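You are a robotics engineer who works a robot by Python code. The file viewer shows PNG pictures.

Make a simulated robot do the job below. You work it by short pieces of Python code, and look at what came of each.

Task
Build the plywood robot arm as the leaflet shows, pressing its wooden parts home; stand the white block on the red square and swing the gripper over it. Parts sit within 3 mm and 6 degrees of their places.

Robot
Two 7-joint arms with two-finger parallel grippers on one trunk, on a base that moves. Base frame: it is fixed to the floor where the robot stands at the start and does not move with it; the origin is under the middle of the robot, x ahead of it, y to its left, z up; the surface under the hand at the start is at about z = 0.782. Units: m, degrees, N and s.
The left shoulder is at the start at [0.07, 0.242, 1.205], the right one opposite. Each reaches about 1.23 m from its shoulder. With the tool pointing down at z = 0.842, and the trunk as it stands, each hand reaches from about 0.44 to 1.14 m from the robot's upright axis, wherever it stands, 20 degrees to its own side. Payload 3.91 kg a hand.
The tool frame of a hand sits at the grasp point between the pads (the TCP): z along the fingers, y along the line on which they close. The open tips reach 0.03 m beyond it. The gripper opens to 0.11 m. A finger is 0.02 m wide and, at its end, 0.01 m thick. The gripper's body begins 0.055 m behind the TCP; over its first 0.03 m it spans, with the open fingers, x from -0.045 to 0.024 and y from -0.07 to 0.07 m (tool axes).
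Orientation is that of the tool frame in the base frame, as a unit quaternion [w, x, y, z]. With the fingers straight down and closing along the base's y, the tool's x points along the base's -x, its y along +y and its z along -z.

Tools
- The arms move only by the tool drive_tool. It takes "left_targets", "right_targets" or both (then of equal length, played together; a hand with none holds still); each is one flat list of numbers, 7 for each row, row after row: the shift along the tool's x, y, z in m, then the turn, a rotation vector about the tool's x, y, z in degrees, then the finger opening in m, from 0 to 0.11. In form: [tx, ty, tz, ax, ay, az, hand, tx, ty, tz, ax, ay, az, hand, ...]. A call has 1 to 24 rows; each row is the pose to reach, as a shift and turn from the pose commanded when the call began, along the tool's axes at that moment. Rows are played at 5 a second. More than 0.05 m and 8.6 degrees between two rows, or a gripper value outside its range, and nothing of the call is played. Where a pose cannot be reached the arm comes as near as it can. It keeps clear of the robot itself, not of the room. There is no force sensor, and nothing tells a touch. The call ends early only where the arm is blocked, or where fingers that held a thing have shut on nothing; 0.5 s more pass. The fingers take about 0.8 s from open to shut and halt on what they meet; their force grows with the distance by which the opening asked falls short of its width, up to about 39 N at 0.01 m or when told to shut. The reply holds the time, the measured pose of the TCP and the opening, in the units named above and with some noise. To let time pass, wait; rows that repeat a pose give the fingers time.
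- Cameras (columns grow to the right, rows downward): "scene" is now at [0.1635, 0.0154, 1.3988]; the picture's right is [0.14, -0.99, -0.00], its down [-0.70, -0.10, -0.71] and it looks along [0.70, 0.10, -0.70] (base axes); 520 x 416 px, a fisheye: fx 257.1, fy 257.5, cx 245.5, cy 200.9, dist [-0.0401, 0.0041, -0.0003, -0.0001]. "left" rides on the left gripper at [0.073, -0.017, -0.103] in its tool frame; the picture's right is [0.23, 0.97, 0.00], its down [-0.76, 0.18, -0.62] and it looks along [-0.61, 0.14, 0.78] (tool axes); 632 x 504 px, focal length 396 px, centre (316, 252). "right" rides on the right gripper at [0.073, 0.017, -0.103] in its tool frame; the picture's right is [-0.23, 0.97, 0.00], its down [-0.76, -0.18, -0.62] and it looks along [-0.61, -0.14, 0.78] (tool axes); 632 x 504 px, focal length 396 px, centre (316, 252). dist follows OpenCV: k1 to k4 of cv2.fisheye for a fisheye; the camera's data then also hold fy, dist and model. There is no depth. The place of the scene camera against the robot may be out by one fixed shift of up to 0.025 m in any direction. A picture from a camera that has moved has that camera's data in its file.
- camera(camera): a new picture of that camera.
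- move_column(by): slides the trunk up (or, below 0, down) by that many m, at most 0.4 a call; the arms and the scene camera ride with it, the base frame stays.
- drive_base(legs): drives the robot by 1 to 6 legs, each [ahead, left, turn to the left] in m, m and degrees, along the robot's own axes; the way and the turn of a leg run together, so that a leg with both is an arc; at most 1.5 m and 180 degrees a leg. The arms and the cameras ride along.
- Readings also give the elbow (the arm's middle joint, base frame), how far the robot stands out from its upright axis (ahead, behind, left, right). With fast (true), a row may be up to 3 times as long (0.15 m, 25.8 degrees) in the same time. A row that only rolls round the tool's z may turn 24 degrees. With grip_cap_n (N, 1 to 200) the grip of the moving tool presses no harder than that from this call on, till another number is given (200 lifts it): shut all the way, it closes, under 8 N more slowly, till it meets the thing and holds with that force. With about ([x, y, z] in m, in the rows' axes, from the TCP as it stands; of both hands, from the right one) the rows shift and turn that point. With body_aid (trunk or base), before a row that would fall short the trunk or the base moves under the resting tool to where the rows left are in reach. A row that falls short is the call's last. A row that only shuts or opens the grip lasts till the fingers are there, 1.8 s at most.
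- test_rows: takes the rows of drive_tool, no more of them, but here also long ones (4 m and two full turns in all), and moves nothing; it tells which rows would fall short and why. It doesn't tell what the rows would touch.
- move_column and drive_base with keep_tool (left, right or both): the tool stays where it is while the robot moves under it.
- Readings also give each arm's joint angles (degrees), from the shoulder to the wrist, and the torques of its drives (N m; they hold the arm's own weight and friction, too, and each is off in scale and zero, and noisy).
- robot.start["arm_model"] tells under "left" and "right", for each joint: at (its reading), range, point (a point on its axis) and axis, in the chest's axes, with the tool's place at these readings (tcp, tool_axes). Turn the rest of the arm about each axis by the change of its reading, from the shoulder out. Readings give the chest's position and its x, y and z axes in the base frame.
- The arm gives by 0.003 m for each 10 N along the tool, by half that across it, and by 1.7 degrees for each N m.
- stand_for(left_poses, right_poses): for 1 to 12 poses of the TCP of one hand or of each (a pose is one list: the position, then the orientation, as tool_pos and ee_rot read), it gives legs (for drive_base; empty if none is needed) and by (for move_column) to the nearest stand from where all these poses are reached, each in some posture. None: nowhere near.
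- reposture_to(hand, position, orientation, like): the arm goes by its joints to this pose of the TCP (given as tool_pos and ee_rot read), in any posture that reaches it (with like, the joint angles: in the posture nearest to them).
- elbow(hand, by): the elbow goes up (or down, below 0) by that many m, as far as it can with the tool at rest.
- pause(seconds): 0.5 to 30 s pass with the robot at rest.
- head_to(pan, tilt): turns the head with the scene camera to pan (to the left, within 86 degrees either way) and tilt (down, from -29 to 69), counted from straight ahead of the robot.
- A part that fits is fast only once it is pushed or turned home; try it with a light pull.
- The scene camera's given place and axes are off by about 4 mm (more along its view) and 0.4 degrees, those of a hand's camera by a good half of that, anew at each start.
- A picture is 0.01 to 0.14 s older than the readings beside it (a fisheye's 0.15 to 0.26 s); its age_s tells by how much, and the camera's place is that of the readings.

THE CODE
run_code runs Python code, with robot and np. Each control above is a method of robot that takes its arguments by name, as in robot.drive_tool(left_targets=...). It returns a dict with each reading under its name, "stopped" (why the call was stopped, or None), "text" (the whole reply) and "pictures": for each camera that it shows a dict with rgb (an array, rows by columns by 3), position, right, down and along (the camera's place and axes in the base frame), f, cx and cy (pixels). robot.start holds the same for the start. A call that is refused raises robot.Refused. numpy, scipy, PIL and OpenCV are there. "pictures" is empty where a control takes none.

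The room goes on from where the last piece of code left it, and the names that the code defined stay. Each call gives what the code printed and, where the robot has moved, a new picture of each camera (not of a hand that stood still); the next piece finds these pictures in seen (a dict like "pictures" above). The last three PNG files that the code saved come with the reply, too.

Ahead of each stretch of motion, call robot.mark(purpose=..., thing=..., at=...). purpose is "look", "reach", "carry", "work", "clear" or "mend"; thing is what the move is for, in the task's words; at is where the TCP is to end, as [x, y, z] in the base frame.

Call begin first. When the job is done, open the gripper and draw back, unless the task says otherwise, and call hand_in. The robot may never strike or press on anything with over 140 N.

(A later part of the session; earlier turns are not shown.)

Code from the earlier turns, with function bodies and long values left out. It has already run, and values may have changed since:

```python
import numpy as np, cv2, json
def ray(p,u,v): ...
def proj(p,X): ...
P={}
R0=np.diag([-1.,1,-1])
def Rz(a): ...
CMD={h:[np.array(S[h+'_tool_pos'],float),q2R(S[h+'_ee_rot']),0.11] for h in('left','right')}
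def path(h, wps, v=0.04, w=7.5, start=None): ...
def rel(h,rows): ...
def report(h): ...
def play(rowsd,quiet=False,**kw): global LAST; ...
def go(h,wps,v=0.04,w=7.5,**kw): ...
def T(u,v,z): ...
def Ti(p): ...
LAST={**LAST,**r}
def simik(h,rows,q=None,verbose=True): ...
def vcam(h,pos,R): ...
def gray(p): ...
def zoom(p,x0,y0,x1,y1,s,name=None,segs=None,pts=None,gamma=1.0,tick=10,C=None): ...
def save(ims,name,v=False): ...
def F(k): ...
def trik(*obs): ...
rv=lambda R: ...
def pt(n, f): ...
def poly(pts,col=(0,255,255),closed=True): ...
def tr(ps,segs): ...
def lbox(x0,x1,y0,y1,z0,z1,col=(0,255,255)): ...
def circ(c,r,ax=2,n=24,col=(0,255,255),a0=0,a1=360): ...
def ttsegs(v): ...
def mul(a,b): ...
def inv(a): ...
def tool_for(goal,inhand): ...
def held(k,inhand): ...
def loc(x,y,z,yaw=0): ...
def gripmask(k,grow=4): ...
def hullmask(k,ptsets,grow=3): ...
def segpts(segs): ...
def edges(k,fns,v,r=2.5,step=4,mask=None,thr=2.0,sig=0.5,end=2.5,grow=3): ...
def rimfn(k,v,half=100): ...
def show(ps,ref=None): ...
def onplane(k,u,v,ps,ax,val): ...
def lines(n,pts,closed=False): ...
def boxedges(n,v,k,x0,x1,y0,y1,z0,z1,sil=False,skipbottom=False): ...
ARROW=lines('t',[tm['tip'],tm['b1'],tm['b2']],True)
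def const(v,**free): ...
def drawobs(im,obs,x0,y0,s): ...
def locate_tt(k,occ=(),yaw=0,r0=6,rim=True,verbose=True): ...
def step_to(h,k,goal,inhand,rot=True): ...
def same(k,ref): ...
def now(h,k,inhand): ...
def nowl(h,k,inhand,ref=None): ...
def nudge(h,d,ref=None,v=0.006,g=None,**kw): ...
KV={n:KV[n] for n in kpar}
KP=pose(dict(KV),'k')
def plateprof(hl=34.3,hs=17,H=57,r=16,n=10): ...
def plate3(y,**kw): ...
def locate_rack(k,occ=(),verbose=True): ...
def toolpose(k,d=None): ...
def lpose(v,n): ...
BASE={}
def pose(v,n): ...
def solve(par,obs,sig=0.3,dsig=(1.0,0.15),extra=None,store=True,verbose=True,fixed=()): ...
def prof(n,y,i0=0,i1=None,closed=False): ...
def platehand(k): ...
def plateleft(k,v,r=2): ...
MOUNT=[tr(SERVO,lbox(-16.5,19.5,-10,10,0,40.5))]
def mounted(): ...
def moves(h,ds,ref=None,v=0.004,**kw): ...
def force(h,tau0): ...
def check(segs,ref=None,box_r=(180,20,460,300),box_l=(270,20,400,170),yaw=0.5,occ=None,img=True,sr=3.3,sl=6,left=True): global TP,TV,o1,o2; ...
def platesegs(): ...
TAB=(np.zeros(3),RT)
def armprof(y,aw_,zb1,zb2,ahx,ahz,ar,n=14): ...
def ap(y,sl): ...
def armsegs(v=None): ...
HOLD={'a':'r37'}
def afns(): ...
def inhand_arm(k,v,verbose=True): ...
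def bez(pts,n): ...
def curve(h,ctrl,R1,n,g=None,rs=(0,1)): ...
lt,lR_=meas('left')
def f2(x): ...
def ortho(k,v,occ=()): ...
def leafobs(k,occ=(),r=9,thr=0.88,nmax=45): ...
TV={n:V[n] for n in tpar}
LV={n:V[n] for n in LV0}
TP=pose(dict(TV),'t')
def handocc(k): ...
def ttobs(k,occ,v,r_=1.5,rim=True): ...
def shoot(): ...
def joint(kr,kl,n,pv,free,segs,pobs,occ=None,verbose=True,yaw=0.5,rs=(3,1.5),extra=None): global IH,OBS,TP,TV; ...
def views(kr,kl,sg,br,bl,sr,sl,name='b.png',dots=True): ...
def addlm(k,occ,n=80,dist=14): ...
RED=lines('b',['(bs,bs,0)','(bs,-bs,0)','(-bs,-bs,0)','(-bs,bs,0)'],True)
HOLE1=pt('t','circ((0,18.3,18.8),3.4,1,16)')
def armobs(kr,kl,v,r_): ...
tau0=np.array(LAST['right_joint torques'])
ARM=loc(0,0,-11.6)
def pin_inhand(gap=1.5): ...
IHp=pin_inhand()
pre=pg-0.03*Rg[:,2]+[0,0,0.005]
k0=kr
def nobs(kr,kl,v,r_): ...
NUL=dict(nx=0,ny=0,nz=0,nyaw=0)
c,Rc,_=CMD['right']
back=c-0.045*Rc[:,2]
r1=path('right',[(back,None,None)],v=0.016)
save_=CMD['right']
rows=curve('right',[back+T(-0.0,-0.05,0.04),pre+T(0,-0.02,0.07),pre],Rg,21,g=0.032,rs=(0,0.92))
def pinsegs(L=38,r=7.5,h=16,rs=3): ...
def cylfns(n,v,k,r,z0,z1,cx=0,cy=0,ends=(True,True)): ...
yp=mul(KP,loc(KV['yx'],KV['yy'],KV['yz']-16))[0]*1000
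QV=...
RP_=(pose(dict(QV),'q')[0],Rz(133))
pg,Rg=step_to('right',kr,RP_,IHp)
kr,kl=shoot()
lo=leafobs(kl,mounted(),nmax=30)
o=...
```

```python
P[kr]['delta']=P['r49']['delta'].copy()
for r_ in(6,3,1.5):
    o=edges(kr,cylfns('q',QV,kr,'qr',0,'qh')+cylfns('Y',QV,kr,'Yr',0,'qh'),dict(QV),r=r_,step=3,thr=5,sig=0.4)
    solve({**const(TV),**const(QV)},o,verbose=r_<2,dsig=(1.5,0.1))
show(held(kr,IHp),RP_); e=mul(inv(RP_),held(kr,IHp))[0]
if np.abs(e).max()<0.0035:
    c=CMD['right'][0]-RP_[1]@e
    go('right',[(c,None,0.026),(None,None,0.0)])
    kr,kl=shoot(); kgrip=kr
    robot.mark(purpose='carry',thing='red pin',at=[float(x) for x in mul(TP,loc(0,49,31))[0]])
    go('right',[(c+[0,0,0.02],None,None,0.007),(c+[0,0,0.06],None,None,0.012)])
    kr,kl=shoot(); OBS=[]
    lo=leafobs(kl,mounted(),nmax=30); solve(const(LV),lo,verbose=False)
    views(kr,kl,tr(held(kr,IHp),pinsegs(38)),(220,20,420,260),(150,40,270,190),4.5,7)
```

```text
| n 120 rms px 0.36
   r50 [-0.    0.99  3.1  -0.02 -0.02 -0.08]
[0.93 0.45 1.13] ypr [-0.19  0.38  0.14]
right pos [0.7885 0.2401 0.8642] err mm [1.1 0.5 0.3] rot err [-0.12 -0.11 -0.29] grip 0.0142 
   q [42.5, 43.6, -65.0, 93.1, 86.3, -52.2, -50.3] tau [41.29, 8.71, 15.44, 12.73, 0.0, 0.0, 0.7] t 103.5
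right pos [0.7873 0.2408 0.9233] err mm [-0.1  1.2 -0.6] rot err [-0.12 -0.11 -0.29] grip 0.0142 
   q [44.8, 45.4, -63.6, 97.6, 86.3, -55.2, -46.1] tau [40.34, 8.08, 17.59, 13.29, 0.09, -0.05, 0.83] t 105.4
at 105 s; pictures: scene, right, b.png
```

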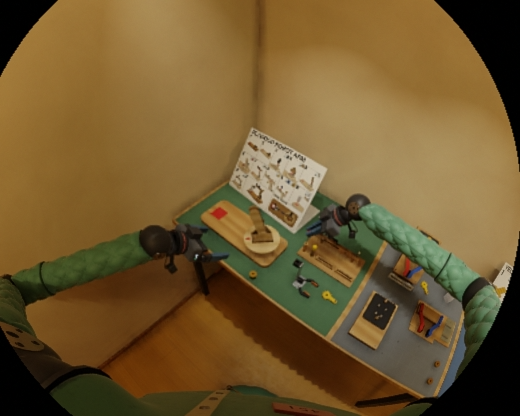

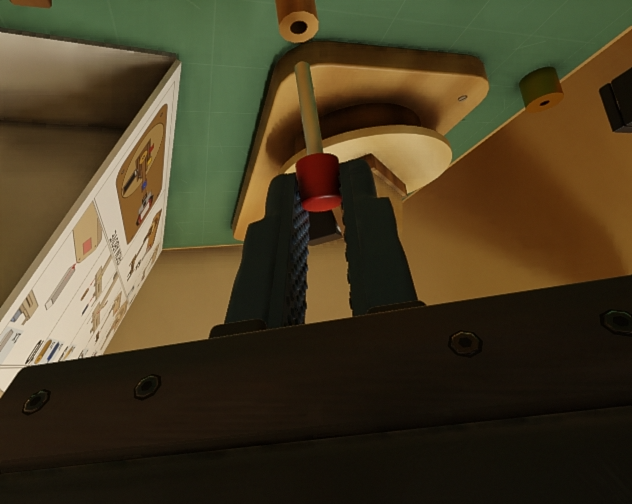

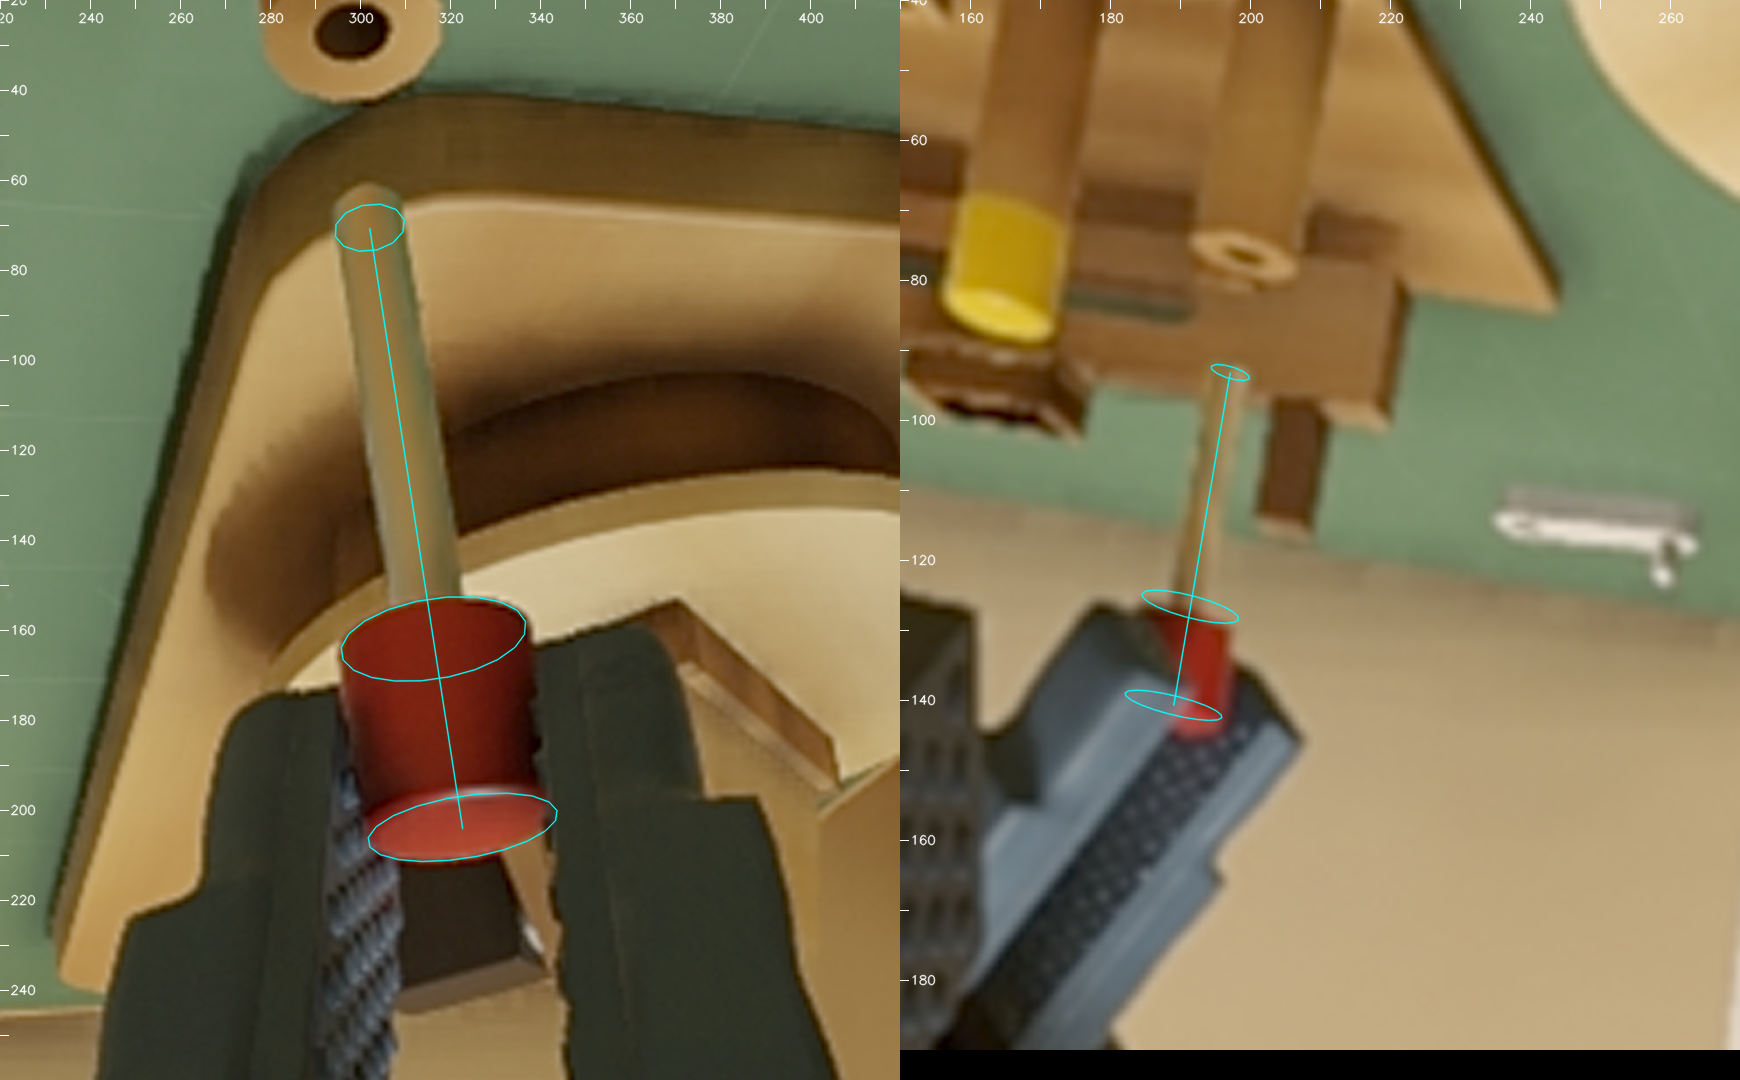

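```python
g1=trik(('r14',264,294),('l15',62.3,62.5))[0]; g2=onplane('l15',111,78,TAB,2,g1[2]*1000)
print(Ti(g1),g2); 
for g in(g1,T(*g2)/1000): print(mul(inv(TP),(g,np.eye(3)))[0]*1000)
RPIN=np.array([[0,0,-1],[-1,0,0],[0,1,0]],float).T
def pingoal(x,y,z): return mul(TP,(np.array([x,y,z])/1000,RPIN))
p_,R_=tool_for(pingoal(0,69,18.7),IHp)
c,Rc,_=CMD['right']; print(np.linalg.norm(rv(Rc.T@R_)))
rows=curve('right',[c+T(-0.04,0,0.04),p_+T(-0.01,-0.02,0.09),p_],R_,21,rs=(0,0.85))
def L(p): return np.round(mul(inv(TP),(p,np.eye(3)))[0]*1000)
for q,R,_ in rows[::2]: print('tip',L(mul(mul((q,R@R0),IHp),loc(0,0,-40))[0]),'cam',L(vcam('right',q,R)['position']),'body',[L(q+R@[x,s_*0.07,-0.055]) for s_ in(-1,1) for x in(-0.045,0.024)])
print(robot.test_rows(right_targets=rel('right',rows))['text']); o=simik('right',rows); print([L(lt+lR_@[0,s_*0.065,0.03]) for s_ in(-1,1)])
```

```text
[ 0.6955 -0.04    0.8853] [717.6777 -14.3596 885.2871]
[-120.0625  169.226    38.9466]
[-118.1519  135.3153   38.9466]
131.37635654777128
tip [-167.   42.   12.] cam [-284.   98.  122.] body [array([-185.,  -14.,  159.]), array([-240.,   -3.,  119.]), array([-150.,  122.,  148.]), array([-205.,  132.,  108.])]
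tip [-163.   43.   22.] cam [-270.   94.  144.] body [array([-149.,    4.,  175.]), array([-210.,    1.,  144.]), array([-140.,  141.,  145.]), array([-201.,  137.,  114.])]
tip [-153.   43.   33.] cam [-247.   92.  165.] body [array([-109.,   27.,  184.]), array([-173.,   10.,  164.]), array([-128.,  158.,  139.]), array([-192.,  141.,  119.])]
tip [-138.   42.   43.] cam [-218.   93.  183.] body [array([-69.,  52., 185.]), array([-132.,   24.,  178.]), array([-117.,  172.,  131.]), array([-180.,  144.,  124.])]
tip [-118.   41.   51.] cam [-184.   97.  197.] body [array([-32.,  80., 179.]), array([-89.,  41., 185.]), array([-107.,  183.,  122.]), array([-164.,  145.,  128.])]
tip [-95.  40.  58.] cam [-146.  103.  207.] body [array([  2., 107., 164.]), array([-46.,  62., 184.]), array([-98., 190., 111.]), array([-146.,  144.,  130.])]
tip [-70.  38.  62.] cam [-109.  112.  210.] body [array([ 29., 132., 143.]), array([ -8.,  83., 175.]), array([-90., 191.,  99.]), array([-127.,  142.,  131.])]
tip [-45.  37.  62.] cam [-72. 122. 206.] body [array([ 48., 154., 115.]), array([ 26., 105., 157.]), array([-85., 189.,  86.]), array([-107.,  139.,  128.])]
tip [-21.  35.  57.] cam [-40. 133. 194.] body [array([ 58., 171.,  81.]), array([ 51., 124., 132.]), array([-82., 181.,  72.]), array([-89., 134., 122.])]
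tip [-5. 33. 42.] cam [-22. 136. 176.] body [array([ 65., 175.,  54.]), array([ 65., 131., 107.]), array([-75., 175.,  54.]), array([-75., 131., 107.])]
tip [-0. 29. 19.] cam [-17. 132. 152.] body [array([ 70., 171.,  31.]), array([ 70., 127.,  84.]), array([-70., 171.,  31.]), array([-70., 127.,  84.])]
every row is in reach
right end q [  59.   31. -102.  112.    1.  -71.  -87.] elbow(T) [ 0.7853 -0.4341  1.1507] max elbow v -0.4340760554304031 min elbow z 1.1390997780449437 max err 8.565724886705802e-07
[array([122., 171., 130.]), array([193.,  62., 130.])]
at 105 s; pictures: scene
```

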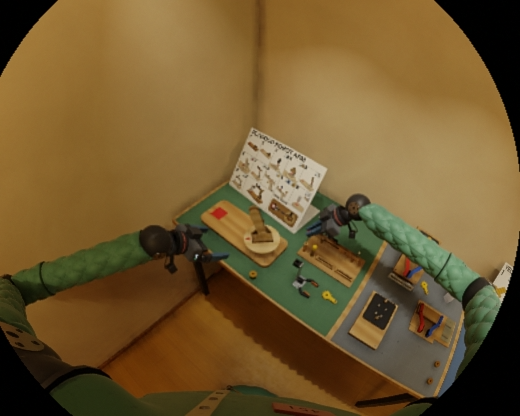

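```python
play({'right':rows})
kr,kl=shoot()
BASE['q']=IHp[1].copy()
QH=dict(qx=IHp[0][0]*1000,qy=0,qz=IHp[0][2]*1000,qyaw=0,qrx=0,qry=0,qr=7.8,qh=15.5,qL=39.3,qs=3.0)
def pinocc(L): return [lbox(-3,3,-3,3,-L,0),lbox(-8,8,-8,8,0,16)]
HOLE=[HOLE1]; INSIDE=[None]
def pinobs(kr,kl,v,r_):
    ps=pose(dict(v),'q'); head=[segpts(tr(ps,pinsegs(0,7.8)))]; sh=[segpts(tr(ps,poly(circ((0,0,0),3))+poly(circ((0,0,-v['qL']),3))))]
    y=mul(inv(TP),ps)[0][1]*1000-FACE[0]; out=y>v['qL']+0.5; z0='-qL' if out else str(-max(y-2,0.01))
    g=P[kr]['grip']; P[kr]['grip']=0.03
    o=edges(kr,cylfns('q',v,kr,'qs',z0,0,ends=(out,False)),dict(v),r=min(r_,2),step=3,thr=5,sig=0.3,mask=hullmask(kr,head,1),grow=0)+edges(kr,cylfns('q',v,kr,'qr',0,'qh')[2:],dict(v),r=min(r_,2),step=3,thr=5,sig=0.3,grow=0,end=8); P[kr]['grip']=g
    o+=edges(kl,cylfns('q',v,kl,'qs',z0,0,ends=(out,False)),dict(v),r=r_,step=2,thr=5,sig=0.3,end=1,mask=hullmask(kl,head+handocc(kr),1))
    for k in(kr,kl):
        m=head+sh+(handocc(kr) if k==kl else [])
        o+=edges(k,RED,dict(v),r=r_,step=8,thr=10,sig=0.3,mask=hullmask(k,m+mounted()))
        if out: o+=edges(k,HOLE,dict(v),r=min(r_,2),step=2,end=0.5,thr=8,sig=0.3,grow=0,mask=hullmask(k,m,1))
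    return o
FACE=[18.3]
joint(kr,kl,'n',NUL,{},tr(IHp,lbox(-8e3,8e3,-8e3,8e3,-40e3,16e3)),nobs)
IH=IHp; show(held(kr,IH))
views(kr,kl,tr(TP,ttsegs(TV)+poly(circ((0,18.3,18.8),3.4,1,16)))+tr(held(kr,IH),pinsegs(40)),(200,0,440,240),(220,20,350,130),3.8,7)
```

```text
right pos [0.605  0.2751 0.8756] err mm [ 0.2  1.1 -1.1] rot err [-0.07  0.06 -0.02] grip 0.0142 
   q [58.9, 31.4, -102.8, 112.2, 0.7, -70.8, -86.6] tau [40.81, -3.97, 14.3, 12.82, -0.92, -0.35, 0.55] t 109.9
tyaw=152.19±0.13 | n 114 rms px 0.30
  large: 2 [(39, 'r53', 187.0, 130.1, [1.4]), (62, 'r53', 228.6, 106.8, [-1.4])]
   l53 [ 0.27 -0.15  2.    0.08  0.04  0.03]
   r53 [-0.55  0.03  1.02  0.07 -0.03  0.14]
[  1.1  101.54  28.02] ypr [90.05 49.93 -0.05]
[ 1.16 70.65 16.36] ypr [ 65.7   89.92 -24.38]
at 110 s; pictures: scene, right, b.png
```

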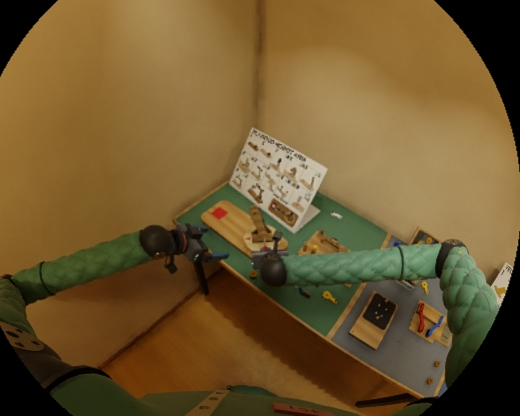

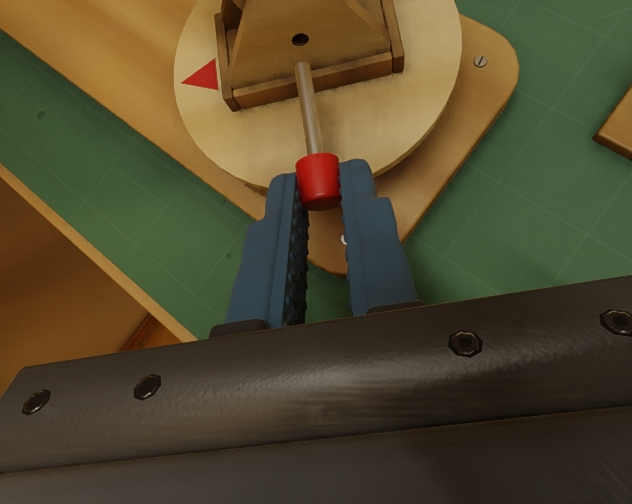

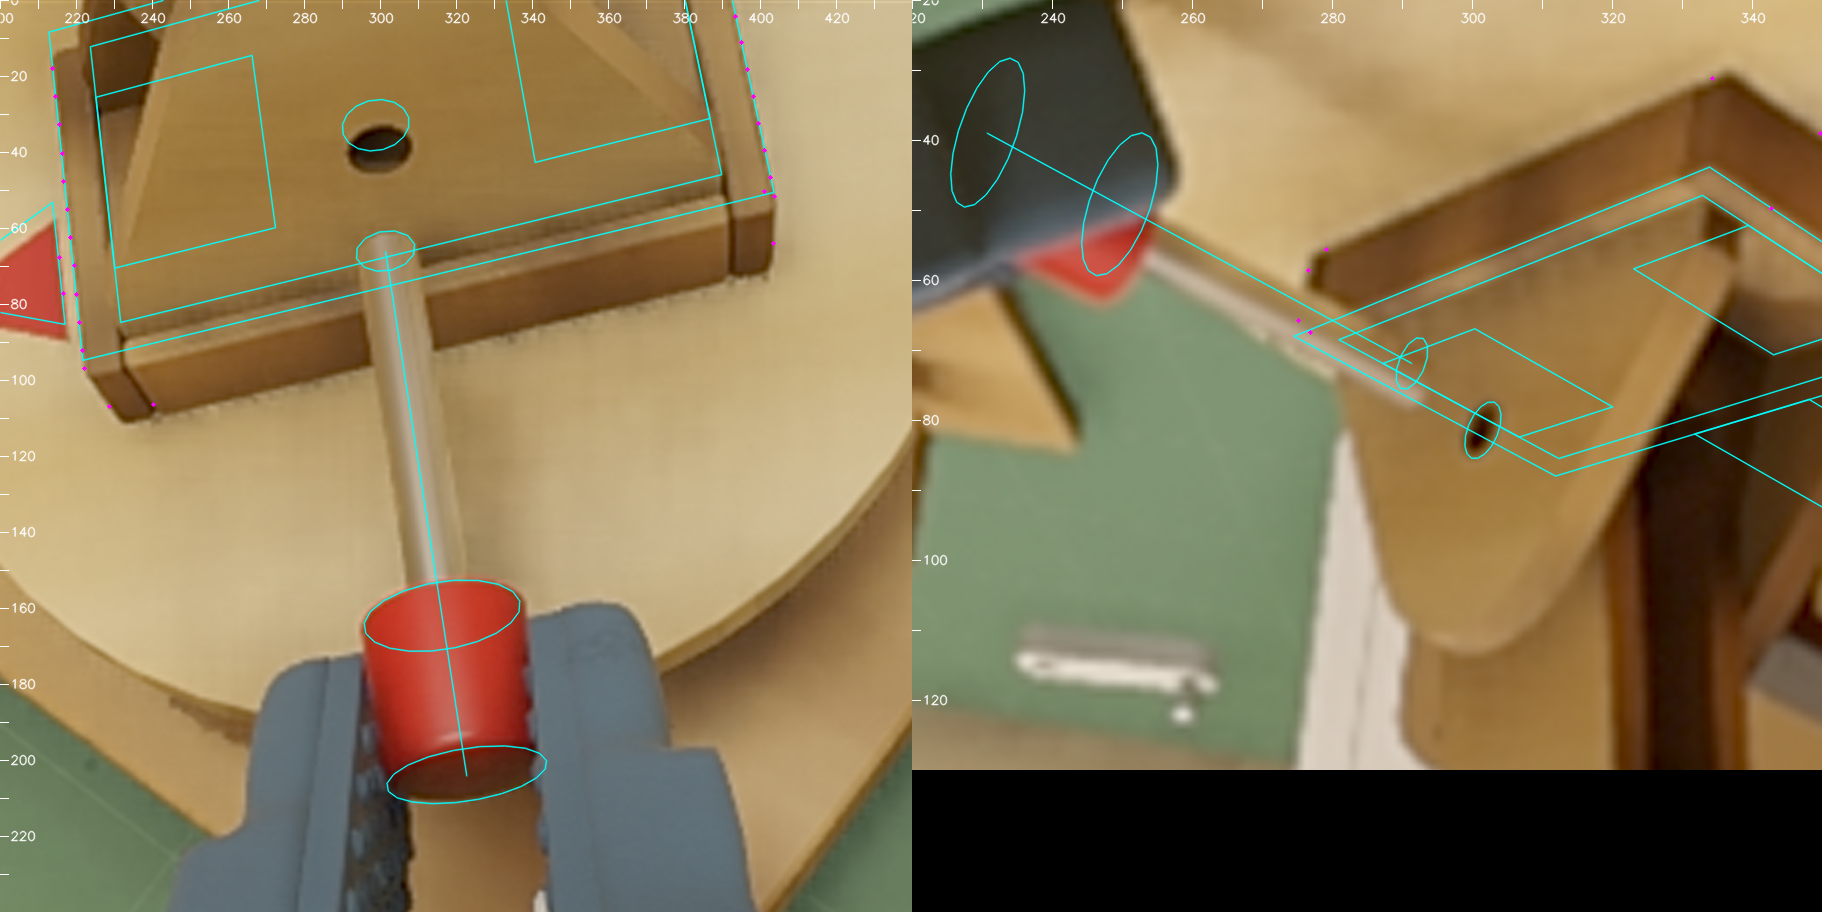

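```python
def coarse(k,fns,v,mask=None,R=12):
    c=F(k); im=cv2.GaussianBlur(np.asarray(P[k]['rgb'],np.float32),(0,0),0.9); gxx=cv2.Sobel(im,cv2.CV_32F,1,0)/8; gyy=cv2.Sobel(im,cv2.CV_32F,0,1)/8
    m=gripmask(k,8); m=m if mask is None else m|mask; U=[];Nn=[];Xs=[]
    for fn in fns:
        X=fn(v); uv=proj(c,X)
        for a,b,x in zip(uv[:-1],uv[1:],X):
            Ln=np.linalg.norm(b-a); n=max(1,int(Ln/3))
            for t in (np.arange(n)+.5)/n:
                q=a+(b-a)*t
                if R+1<q[0]<630-R and R+1<q[1]<500-R and not m[int(q[1]),int(q[0])]: U.append(q);Nn.append([-(b-a)[1]/Ln,(b-a)[0]/Ln]);Xs.append(x)
    if len(U)<15: return None
    U=np.round(U).astype(int);Nn=np.array(Nn); sc=np.zeros((2*R+1,2*R+1))
    for dy in range(-R,R+1):
        for dx in range(-R,R+1):
            g=gxx[U[:,1]+dy,U[:,0]+dx]*Nn[:,:1]+gyy[U[:,1]+dy,U[:,0]+dx]*Nn[:,1:]; sc[dy+R,dx+R]=np.sqrt(np.linalg.norm(g,axis=1)).sum()
    dy,dx=np.array(np.unravel_index(sc.argmax(),sc.shape))-R; X=np.mean(Xs,0); uv=proj(c,X)[0]; o,d=ray(c,uv[0]+dx,uv[1]+dy)
    sh=X-(o+d*((X-o)@d)); d0=P[k].get('delta'); d0=np.zeros(6) if d0 is None else d0.copy(); d0[:3]+=sh*1000; P[k]['delta']=d0; return dx,dy
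def coarse_tt(k): return coarse(k,ARROW+[rimfn(k,TV,110)]+boxedges('t',TV,k,'-ol','ol','-ow','ow','-fh',0)+HOLE,dict(TV))
def pinrep(kr):
    p,R=mul(inv(TP),held(kr,IH)); tip=p*1000-R[:,2]*QH['qL']; print('head',np.round(p*1000,2),'tip',np.round(tip,2),'axis tilt x,z deg',np.round(np.degrees(R[[0,2],2]),2)); return p*1000,tip
print(coarse_tt(kr))
HOLE=[pt('t','circ((Hx,18.3,Hz),Hr,1,24)')]; QH.update(Hx=0,Hz=18.6,Hr=3.4)
QH,e=joint(kr,kl,'q',QH,dict(qx=1,qy=0.3,qz=1,qrx=0.5,qry=1,qL=1.5,qs=0.2,qh=0.5,Hx=.4,Hz=.4,Hr=.2),None,pinobs,occ=pinocc(40),rs=(3,2,1.5)); pinrep(kr)
def pinview(bl=(220,20,350,130),hz=None): views(kr,kl,tr(TP,ttsegs(TV))+poly(HOLE[0]({**TV,**QH}))+tr(held(kr,IH),pinsegs(QH['qL'],7.8,15.5)),(200,0,440,240),bl,3.8,7)
pinview()
```

```text
(np.int64(1), np.int64(4))
tyaw=152.34±0.12, qx=-11.24±0.09, qy=0.29±0.04, qz=-29.90±0.26, qrx=-0.25±0.08, qry=-0.91±0.28, qh=15.22±0.09, qL=40.08±0.16, qs=2.98±0.02, Hx=0.02±0.09, Hz=17.96±0.10, Hr=3.28±0.03 | n 322 rms px 0.28
   l53 [ 0.38 -0.24  1.62  0.12  0.02  0.03]
   r53 [0.48 0.98 1.57 0.23 0.1  0.08]
[ 0.95 69.9  18.06] ypr [ 76.12  89.06 -13.99]
head [ 0.95 69.9  18.06] tip [ 1.03 29.82 17.43] axis tilt x,z deg [-0.12  0.91]
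at 110 s; pictures: b.png
```

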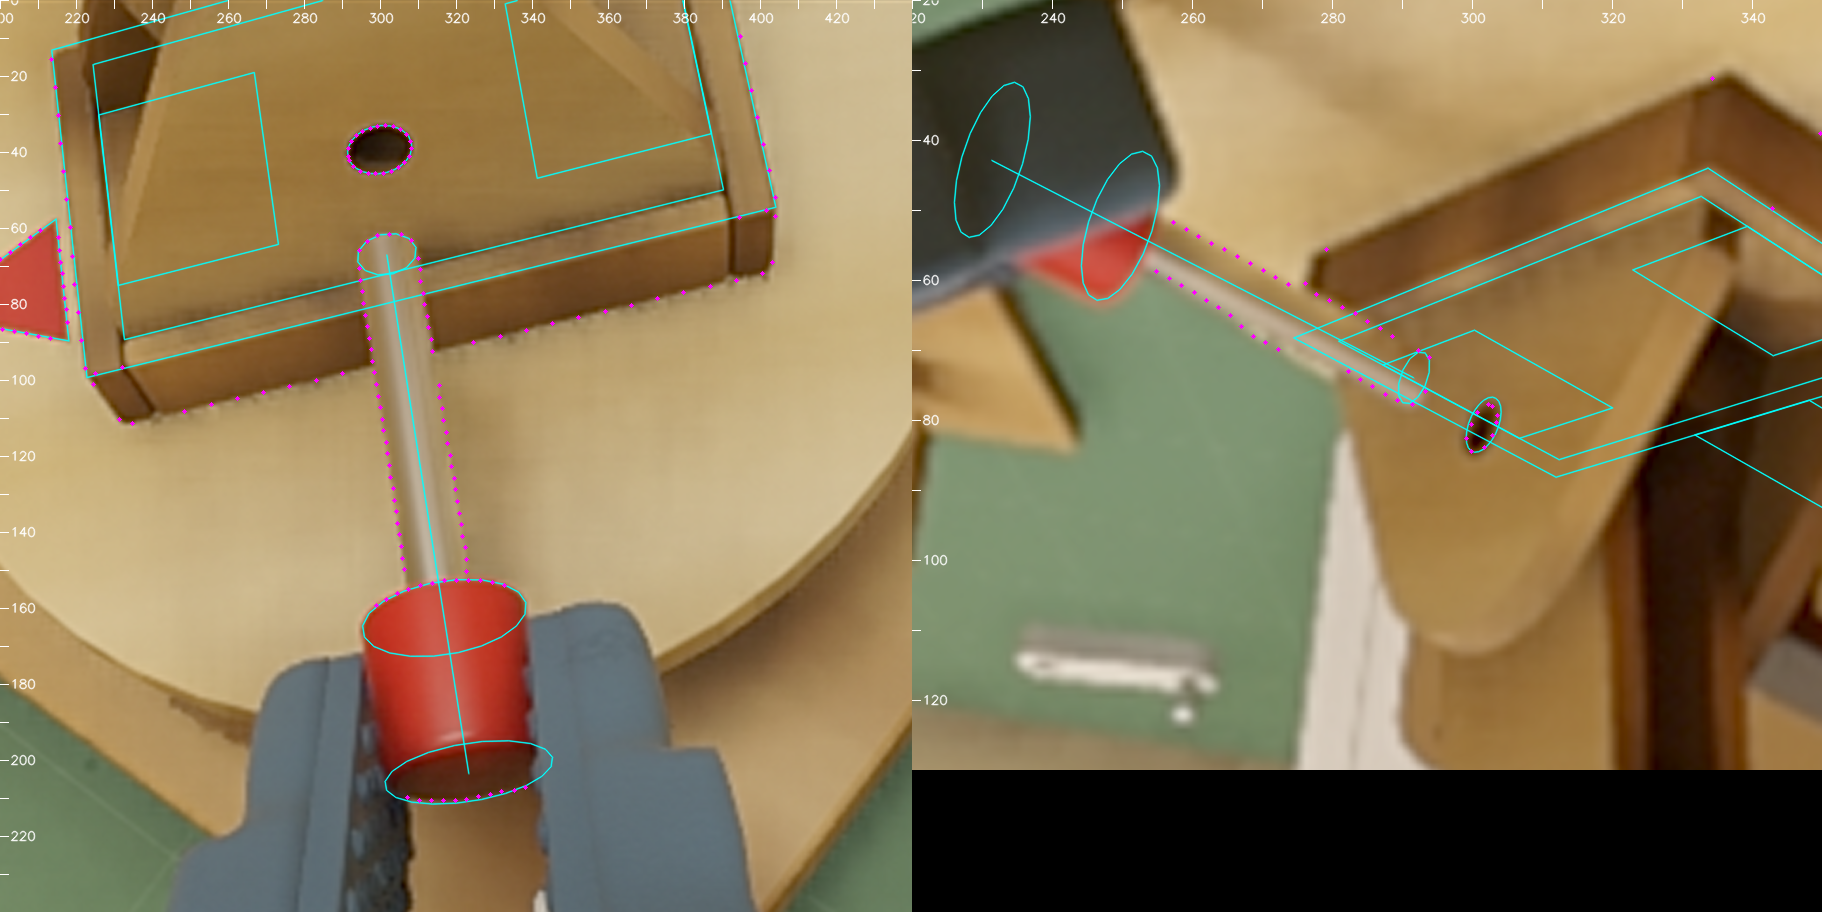

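```python
QFREE=dict(qx=.15,qy=0.05,qz=.15,qrx=0.05,qry=0.2)
def pincheck(free=None,bl=(220,20,350,130),view=True):
    global kr,kl,QH
    kr,kl=shoot(); coarse_tt(kr)
    QH,e=joint(kr,kl,'q',QH,free or QFREE,None,pinobs,occ=pinocc(QH['qL']),rs=(3,1.5),verbose=False); print('tyaw %.2f'%TV['tyaw'],np.round(P[kr]['delta'],2))
    if view: pinview(bl)
    return pinrep(kr)
p_,R_=step_to('right',kr,pingoal(0,60,18.0),IH)
go('right',[(p_,R_,None)],v=0.004)
hd,tip=pincheck()
```

```text
right pos [0.6095 0.2822 0.876 ] err mm [-0.6 -0.1 -0.1] rot err [-0.01  0.12  0.11] grip 0.0142 
   q [59.1, 31.2, -102.7, 111.4, -0.1, -70.4, -86.5] tau [40.5, -3.0, 14.6, 12.93, -0.96, -0.43, 0.6] t 110.8
Traceback (most recent call last):
  File "code80", line 5, in pincheck
    kr,kl=shoot(); coarse_tt(kr)
                   ~~~~~~~~~^^^^
  File "code79", line 19, in coarse_tt
    def coarse_tt(k): return coarse(k,ARROW+[rimfn(k,TV,110)]+boxedges('t',TV,k,'-ol','ol','-ow','ow','-fh',0)+HOLE,dict(TV))
                             ~~~~~~^^^^^^^^^^^^^^^^^^^^^^^^^^^^^^^^^^^^^^^^^^^^^^^^^^^^^^^^^^^^^^^^^^^^^^^^^^^^^^^^^^^^^^^^^^
  File "code79", line 6, in coarse
    X=fn(v); uv=proj(c,X)
  File "code25", line 43, in fn
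    p,R=pose(v,n); return p+np.array(eval(code,globals(),v) if code else f,float)@R.T/1000
                                     ~~~~^^^^^^^^^^^^^^^^^^
NameError: name 'Hx' is not defined
at 111 s; pictures: scene, right
```

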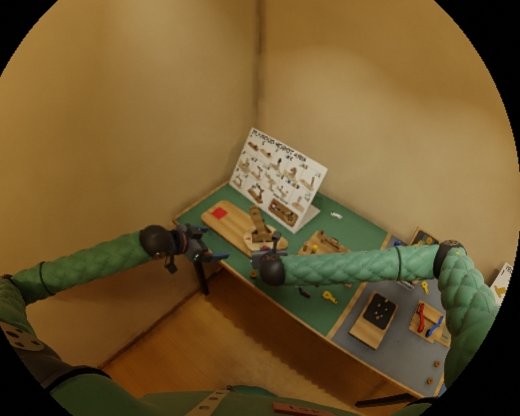

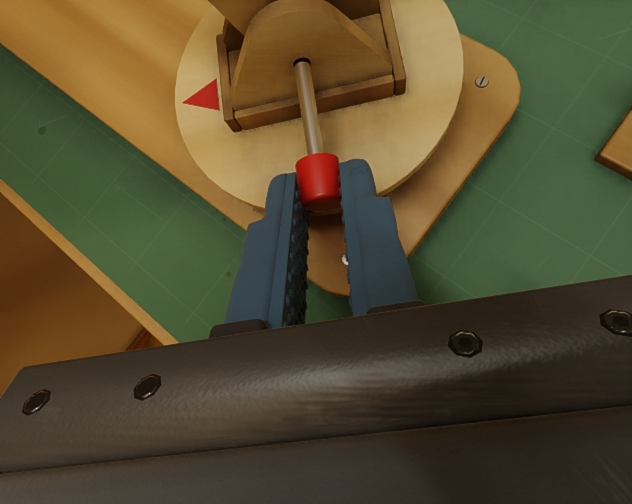

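```python
def coarse_tt(k): return coarse(k,ARROW+[rimfn(k,TV,110)]+boxedges('t',TV,k,'-ol','ol','-ow','ow','-fh',0),dict(TV))
hd,tip=pincheck()
```

```text
[ 0.01 60.8  18.87] ypr [ -78.51   89.76 -168.63]
tyaw 152.24 [-1.08 -0.53 -0.07  0.2   0.04 -0.  ]
head [ 0.01 60.8  18.87] tip [ 0.09 20.71 19.04] axis tilt x,z deg [-0.13 -0.23]
at 111 s; pictures: b.png
```

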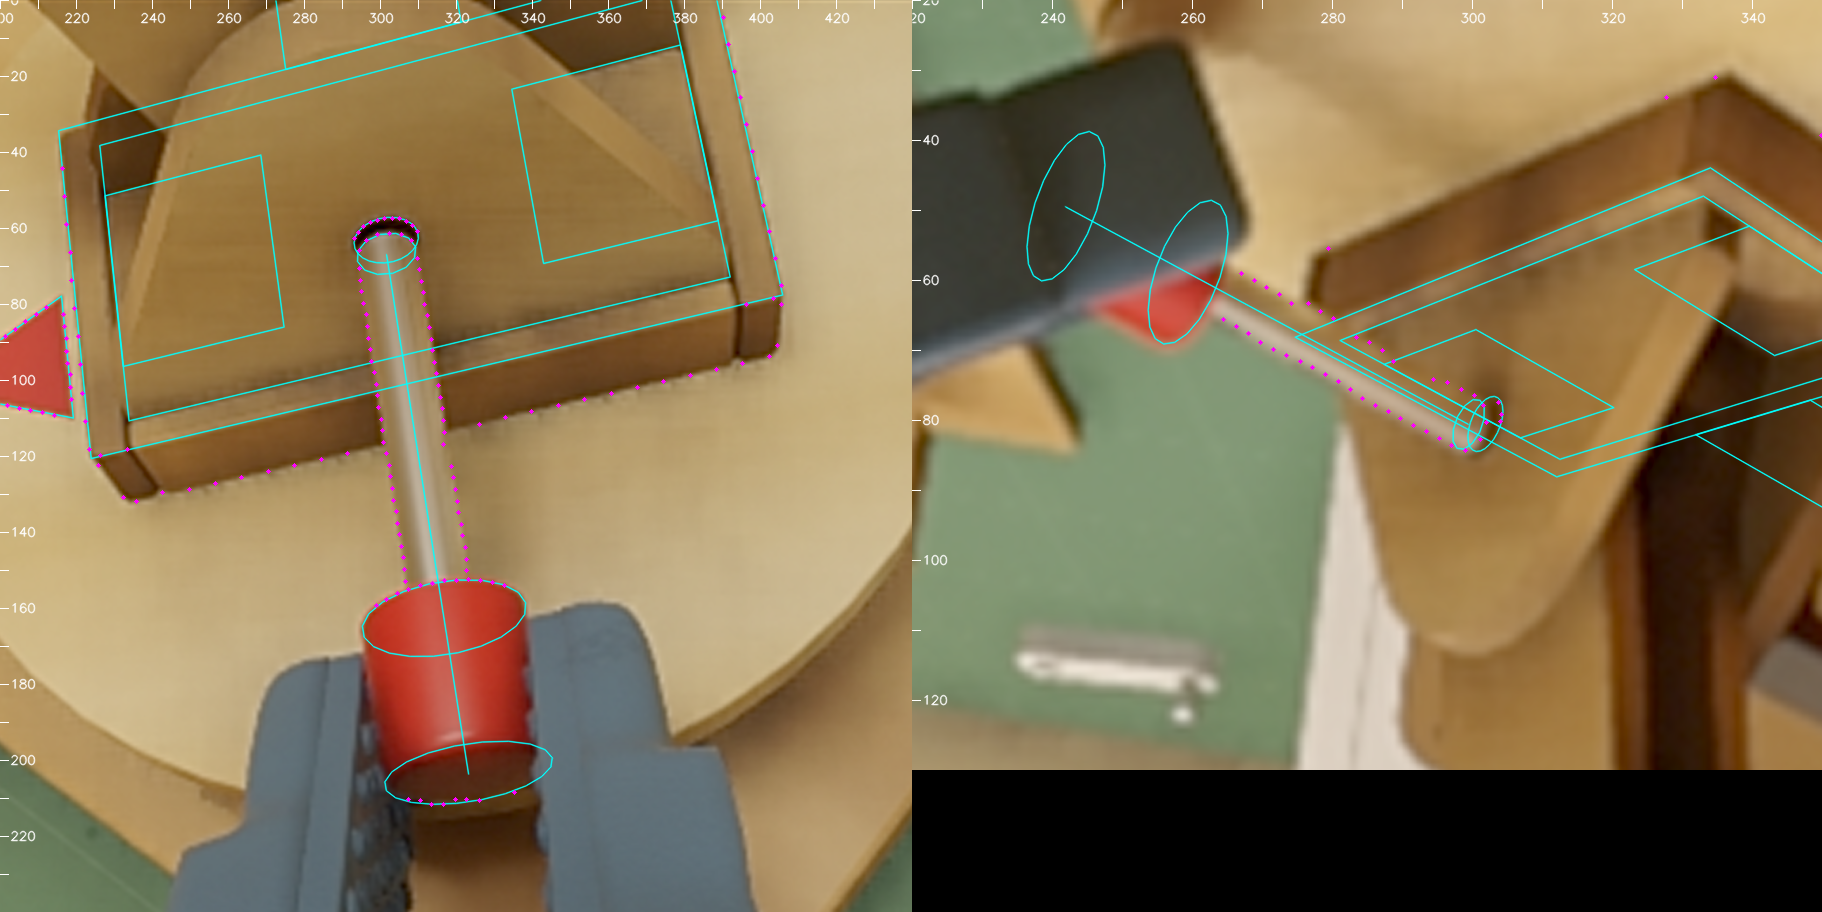

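```python
tau0=np.array(LAST['right_joint torques'])
robot.mark(purpose='work',thing='push the red pin through',at=[float(x) for x in mul(TP,loc(0,49,30))[0]])
moves('right',[(-0.1,-1.2,-1.0),(-0.1,-5.5,-1.0)],v=0.0016); force('right',tau0)
hd,tip=pincheck()
```

```text
right pos [0.6139 0.2886 0.8759] err mm [1.2 1.5 0.8] rot err [-0.01  0.12  0.11] grip 0.0142 
   q [59.2, 30.9, -102.5, 110.7, 0.3, -69.9, -86.7] tau [40.65, -3.3, 14.25, 13.63, -1.2, -0.32, 0.74] t 112.0
force by hand (turntable axes) [0.5 0.4 1.1]
[ 0.14 54.12 18.36] ypr [-93.53  89.28 176.39]
tyaw 152.20 [ 0.17  0.64  0.04  0.53 -0.24 -0.11]
head [ 0.14 54.12 18.36] tip [ 0.2  14.04 18.86] axis tilt x,z deg [-0.07 -0.72]
at 112 s; pictures: scene, right, b.png
```

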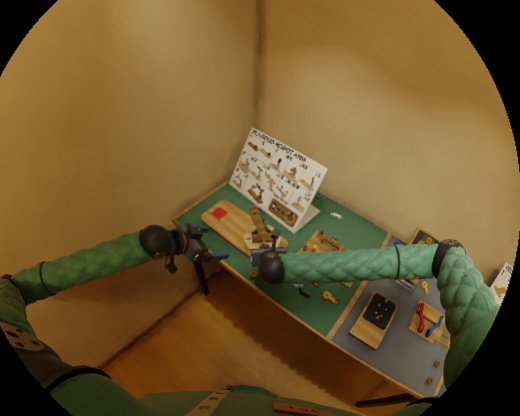

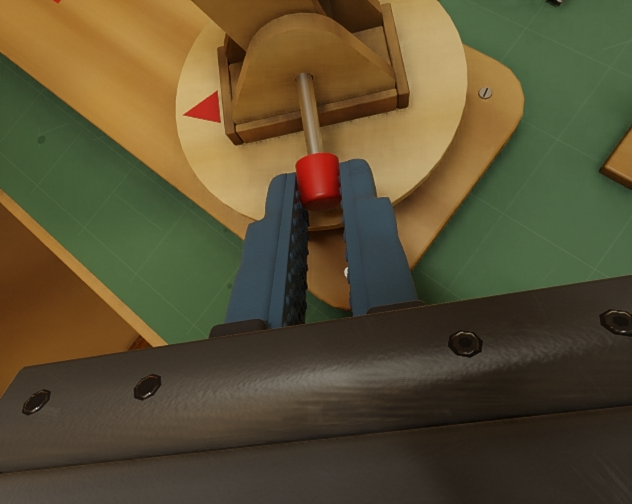

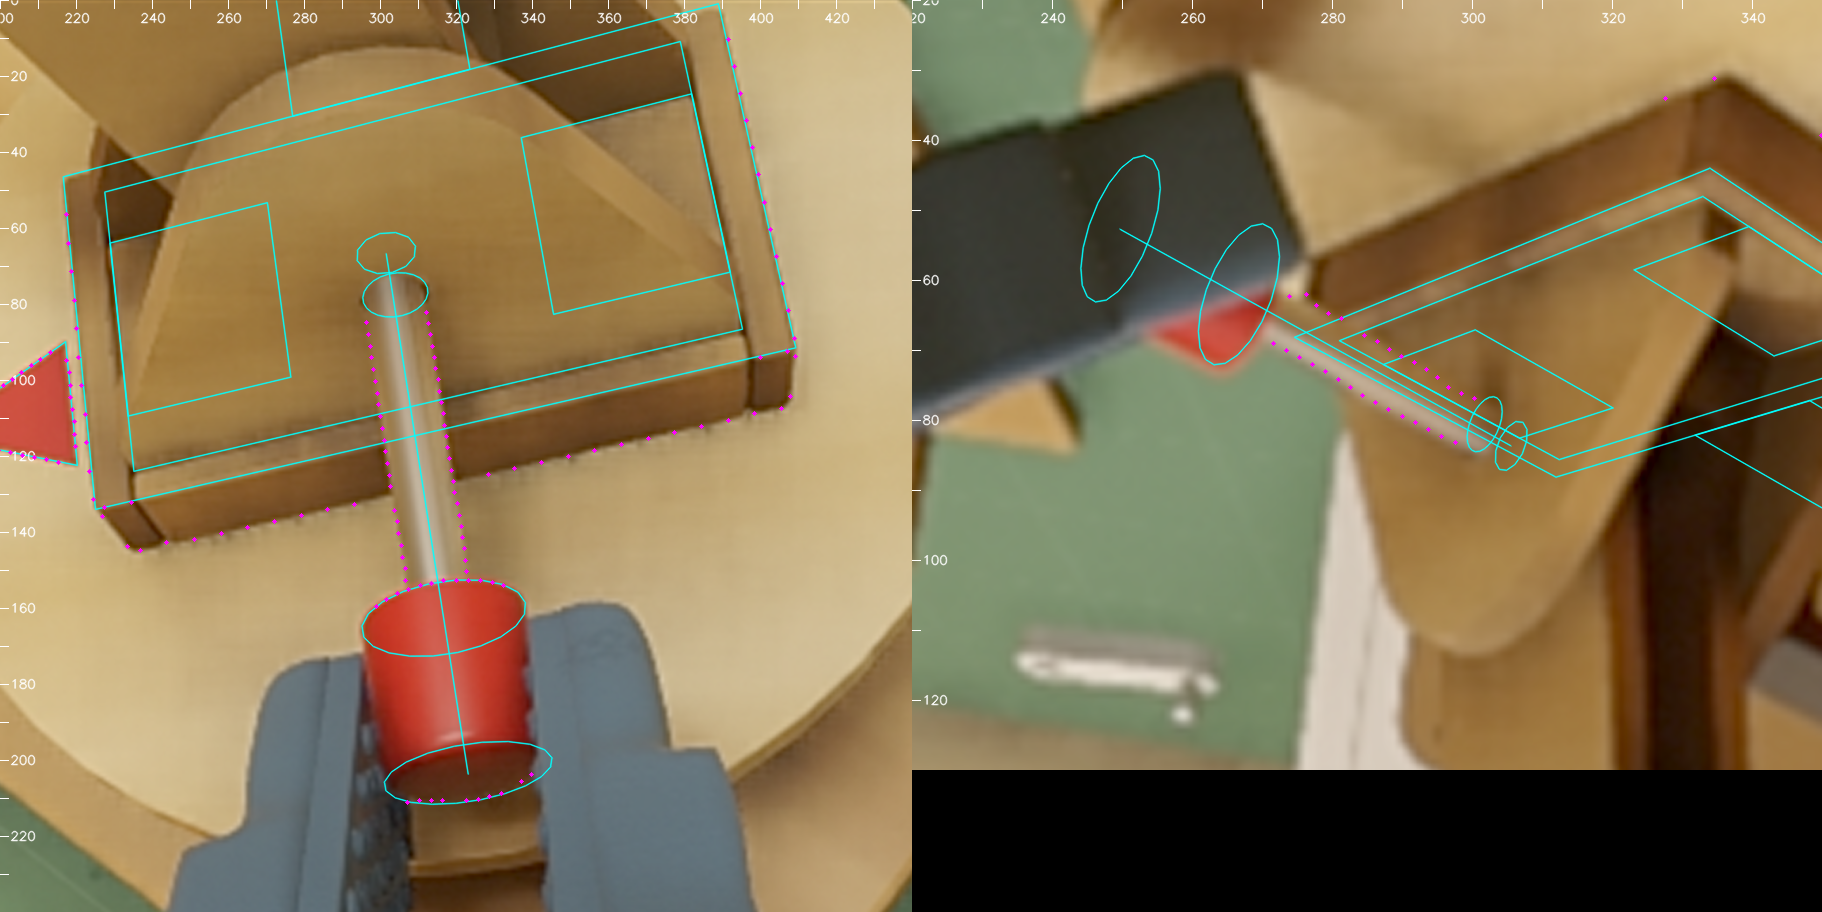

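```python
for d in[(0,-9,-0.3),(0,-16,0),(0,-7,0)]:
    moves('right',[d],v=0.003,quiet=True); f=TP[1].T@force('right',tau0)
    if abs(f[1])>7: break
hd,tip=pincheck()
```

```text
force by hand (turntable axes) [-0.1 -1.3 -0.2]
force by hand (turntable axes) [-0.5 -1.4 -0.5]
force by hand (turntable axes) [ 1.2 -8.1 -2.5]
[ 0.05 24.88 19.46] ypr [151.08  89.81  61.05]
tyaw 152.32 [-0.16  0.47  1.28  0.2  -0.22 -0.02]
head [ 0.05 24.88 19.46] tip [  0.06 -15.2   19.39] axis tilt x,z deg [-0.02  0.09]
at 116 s; pictures: scene, right, b.png
```

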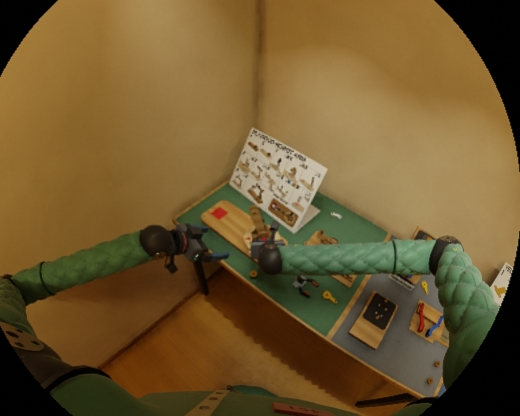

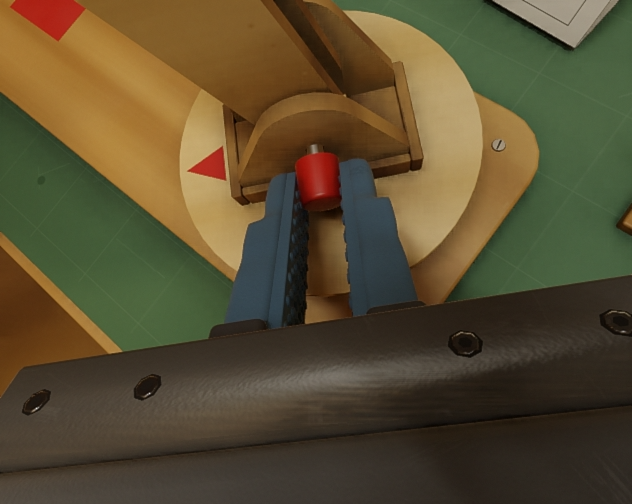

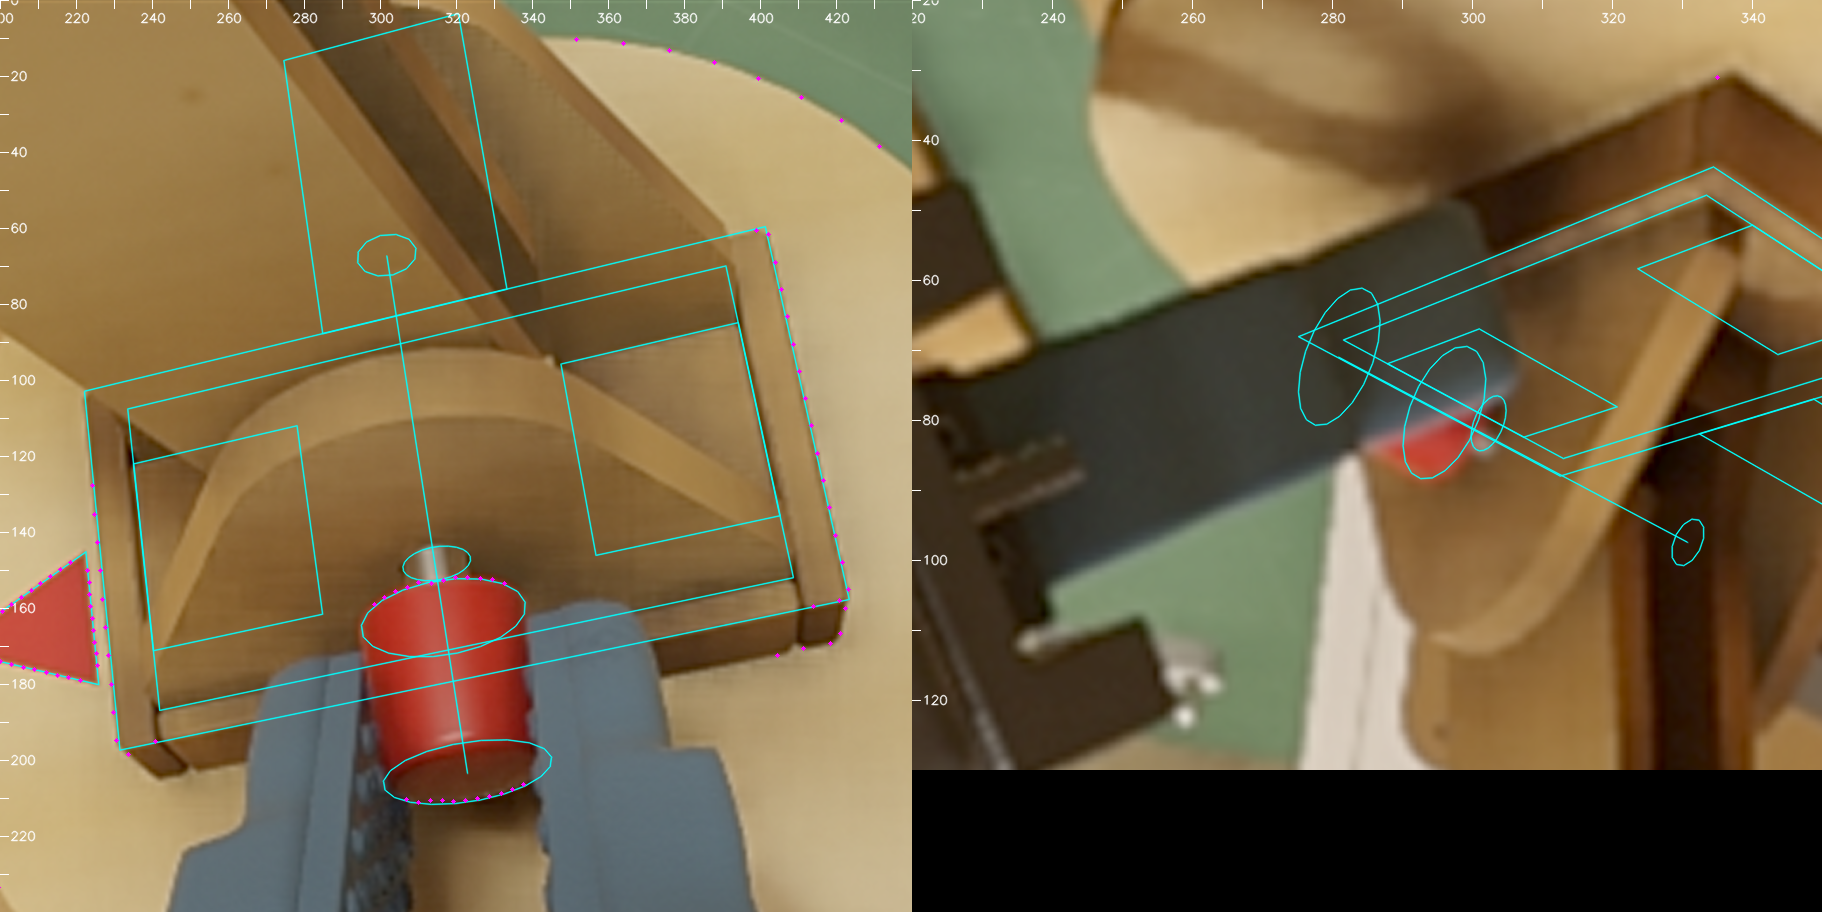

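```python
report('right')
def ldiff(ka,kb,b,s=6,ref=(440,20,620,190)):
    A_,B_=P[ka]['rgb'].astype(np.float32),P[kb]['rgb'].astype(np.float32)
    m=np.zeros((504,632),np.uint8); m[0:190,400:620]=1; m[0:120,0:150]=1
    W_=np.eye(2,3,dtype=np.float32); _,W_=cv2.findTransformECC(gray(P[ka]),gray(P[kb]),W_,cv2.MOTION_EUCLIDEAN,(3,50,1e-5),m,3)
    B2=cv2.warpAffine(B_,W_,(632,504),flags=cv2.INTER_CUBIC|cv2.WARP_INVERSE_MAP)
    return [zoom(dict(rgb=x),*b,s,gamma=g) for x,g in((A_,0.6),(B2,0.6),(128+2*(B2-A_),1))]
save(ldiff('l53',kl,(270,30,390,150),4.8),'a.png')
zoom(kr,280,120,360,220,9,'b.png',gamma=0.7);
```

```text
right pos [0.6273 0.3135 0.8756] err mm [-0.4 -1.9  0.8] rot err [0.05 0.03 0.09] grip 0.0142 
   q [60.0, 29.7, -101.7, 107.4, 1.9, -67.7, -87.6] tau [44.87, -3.61, 16.25, 9.73, -1.39, -0.23, 0.64] t 115.5
at 116 s; pictures: a.png, b.png
```

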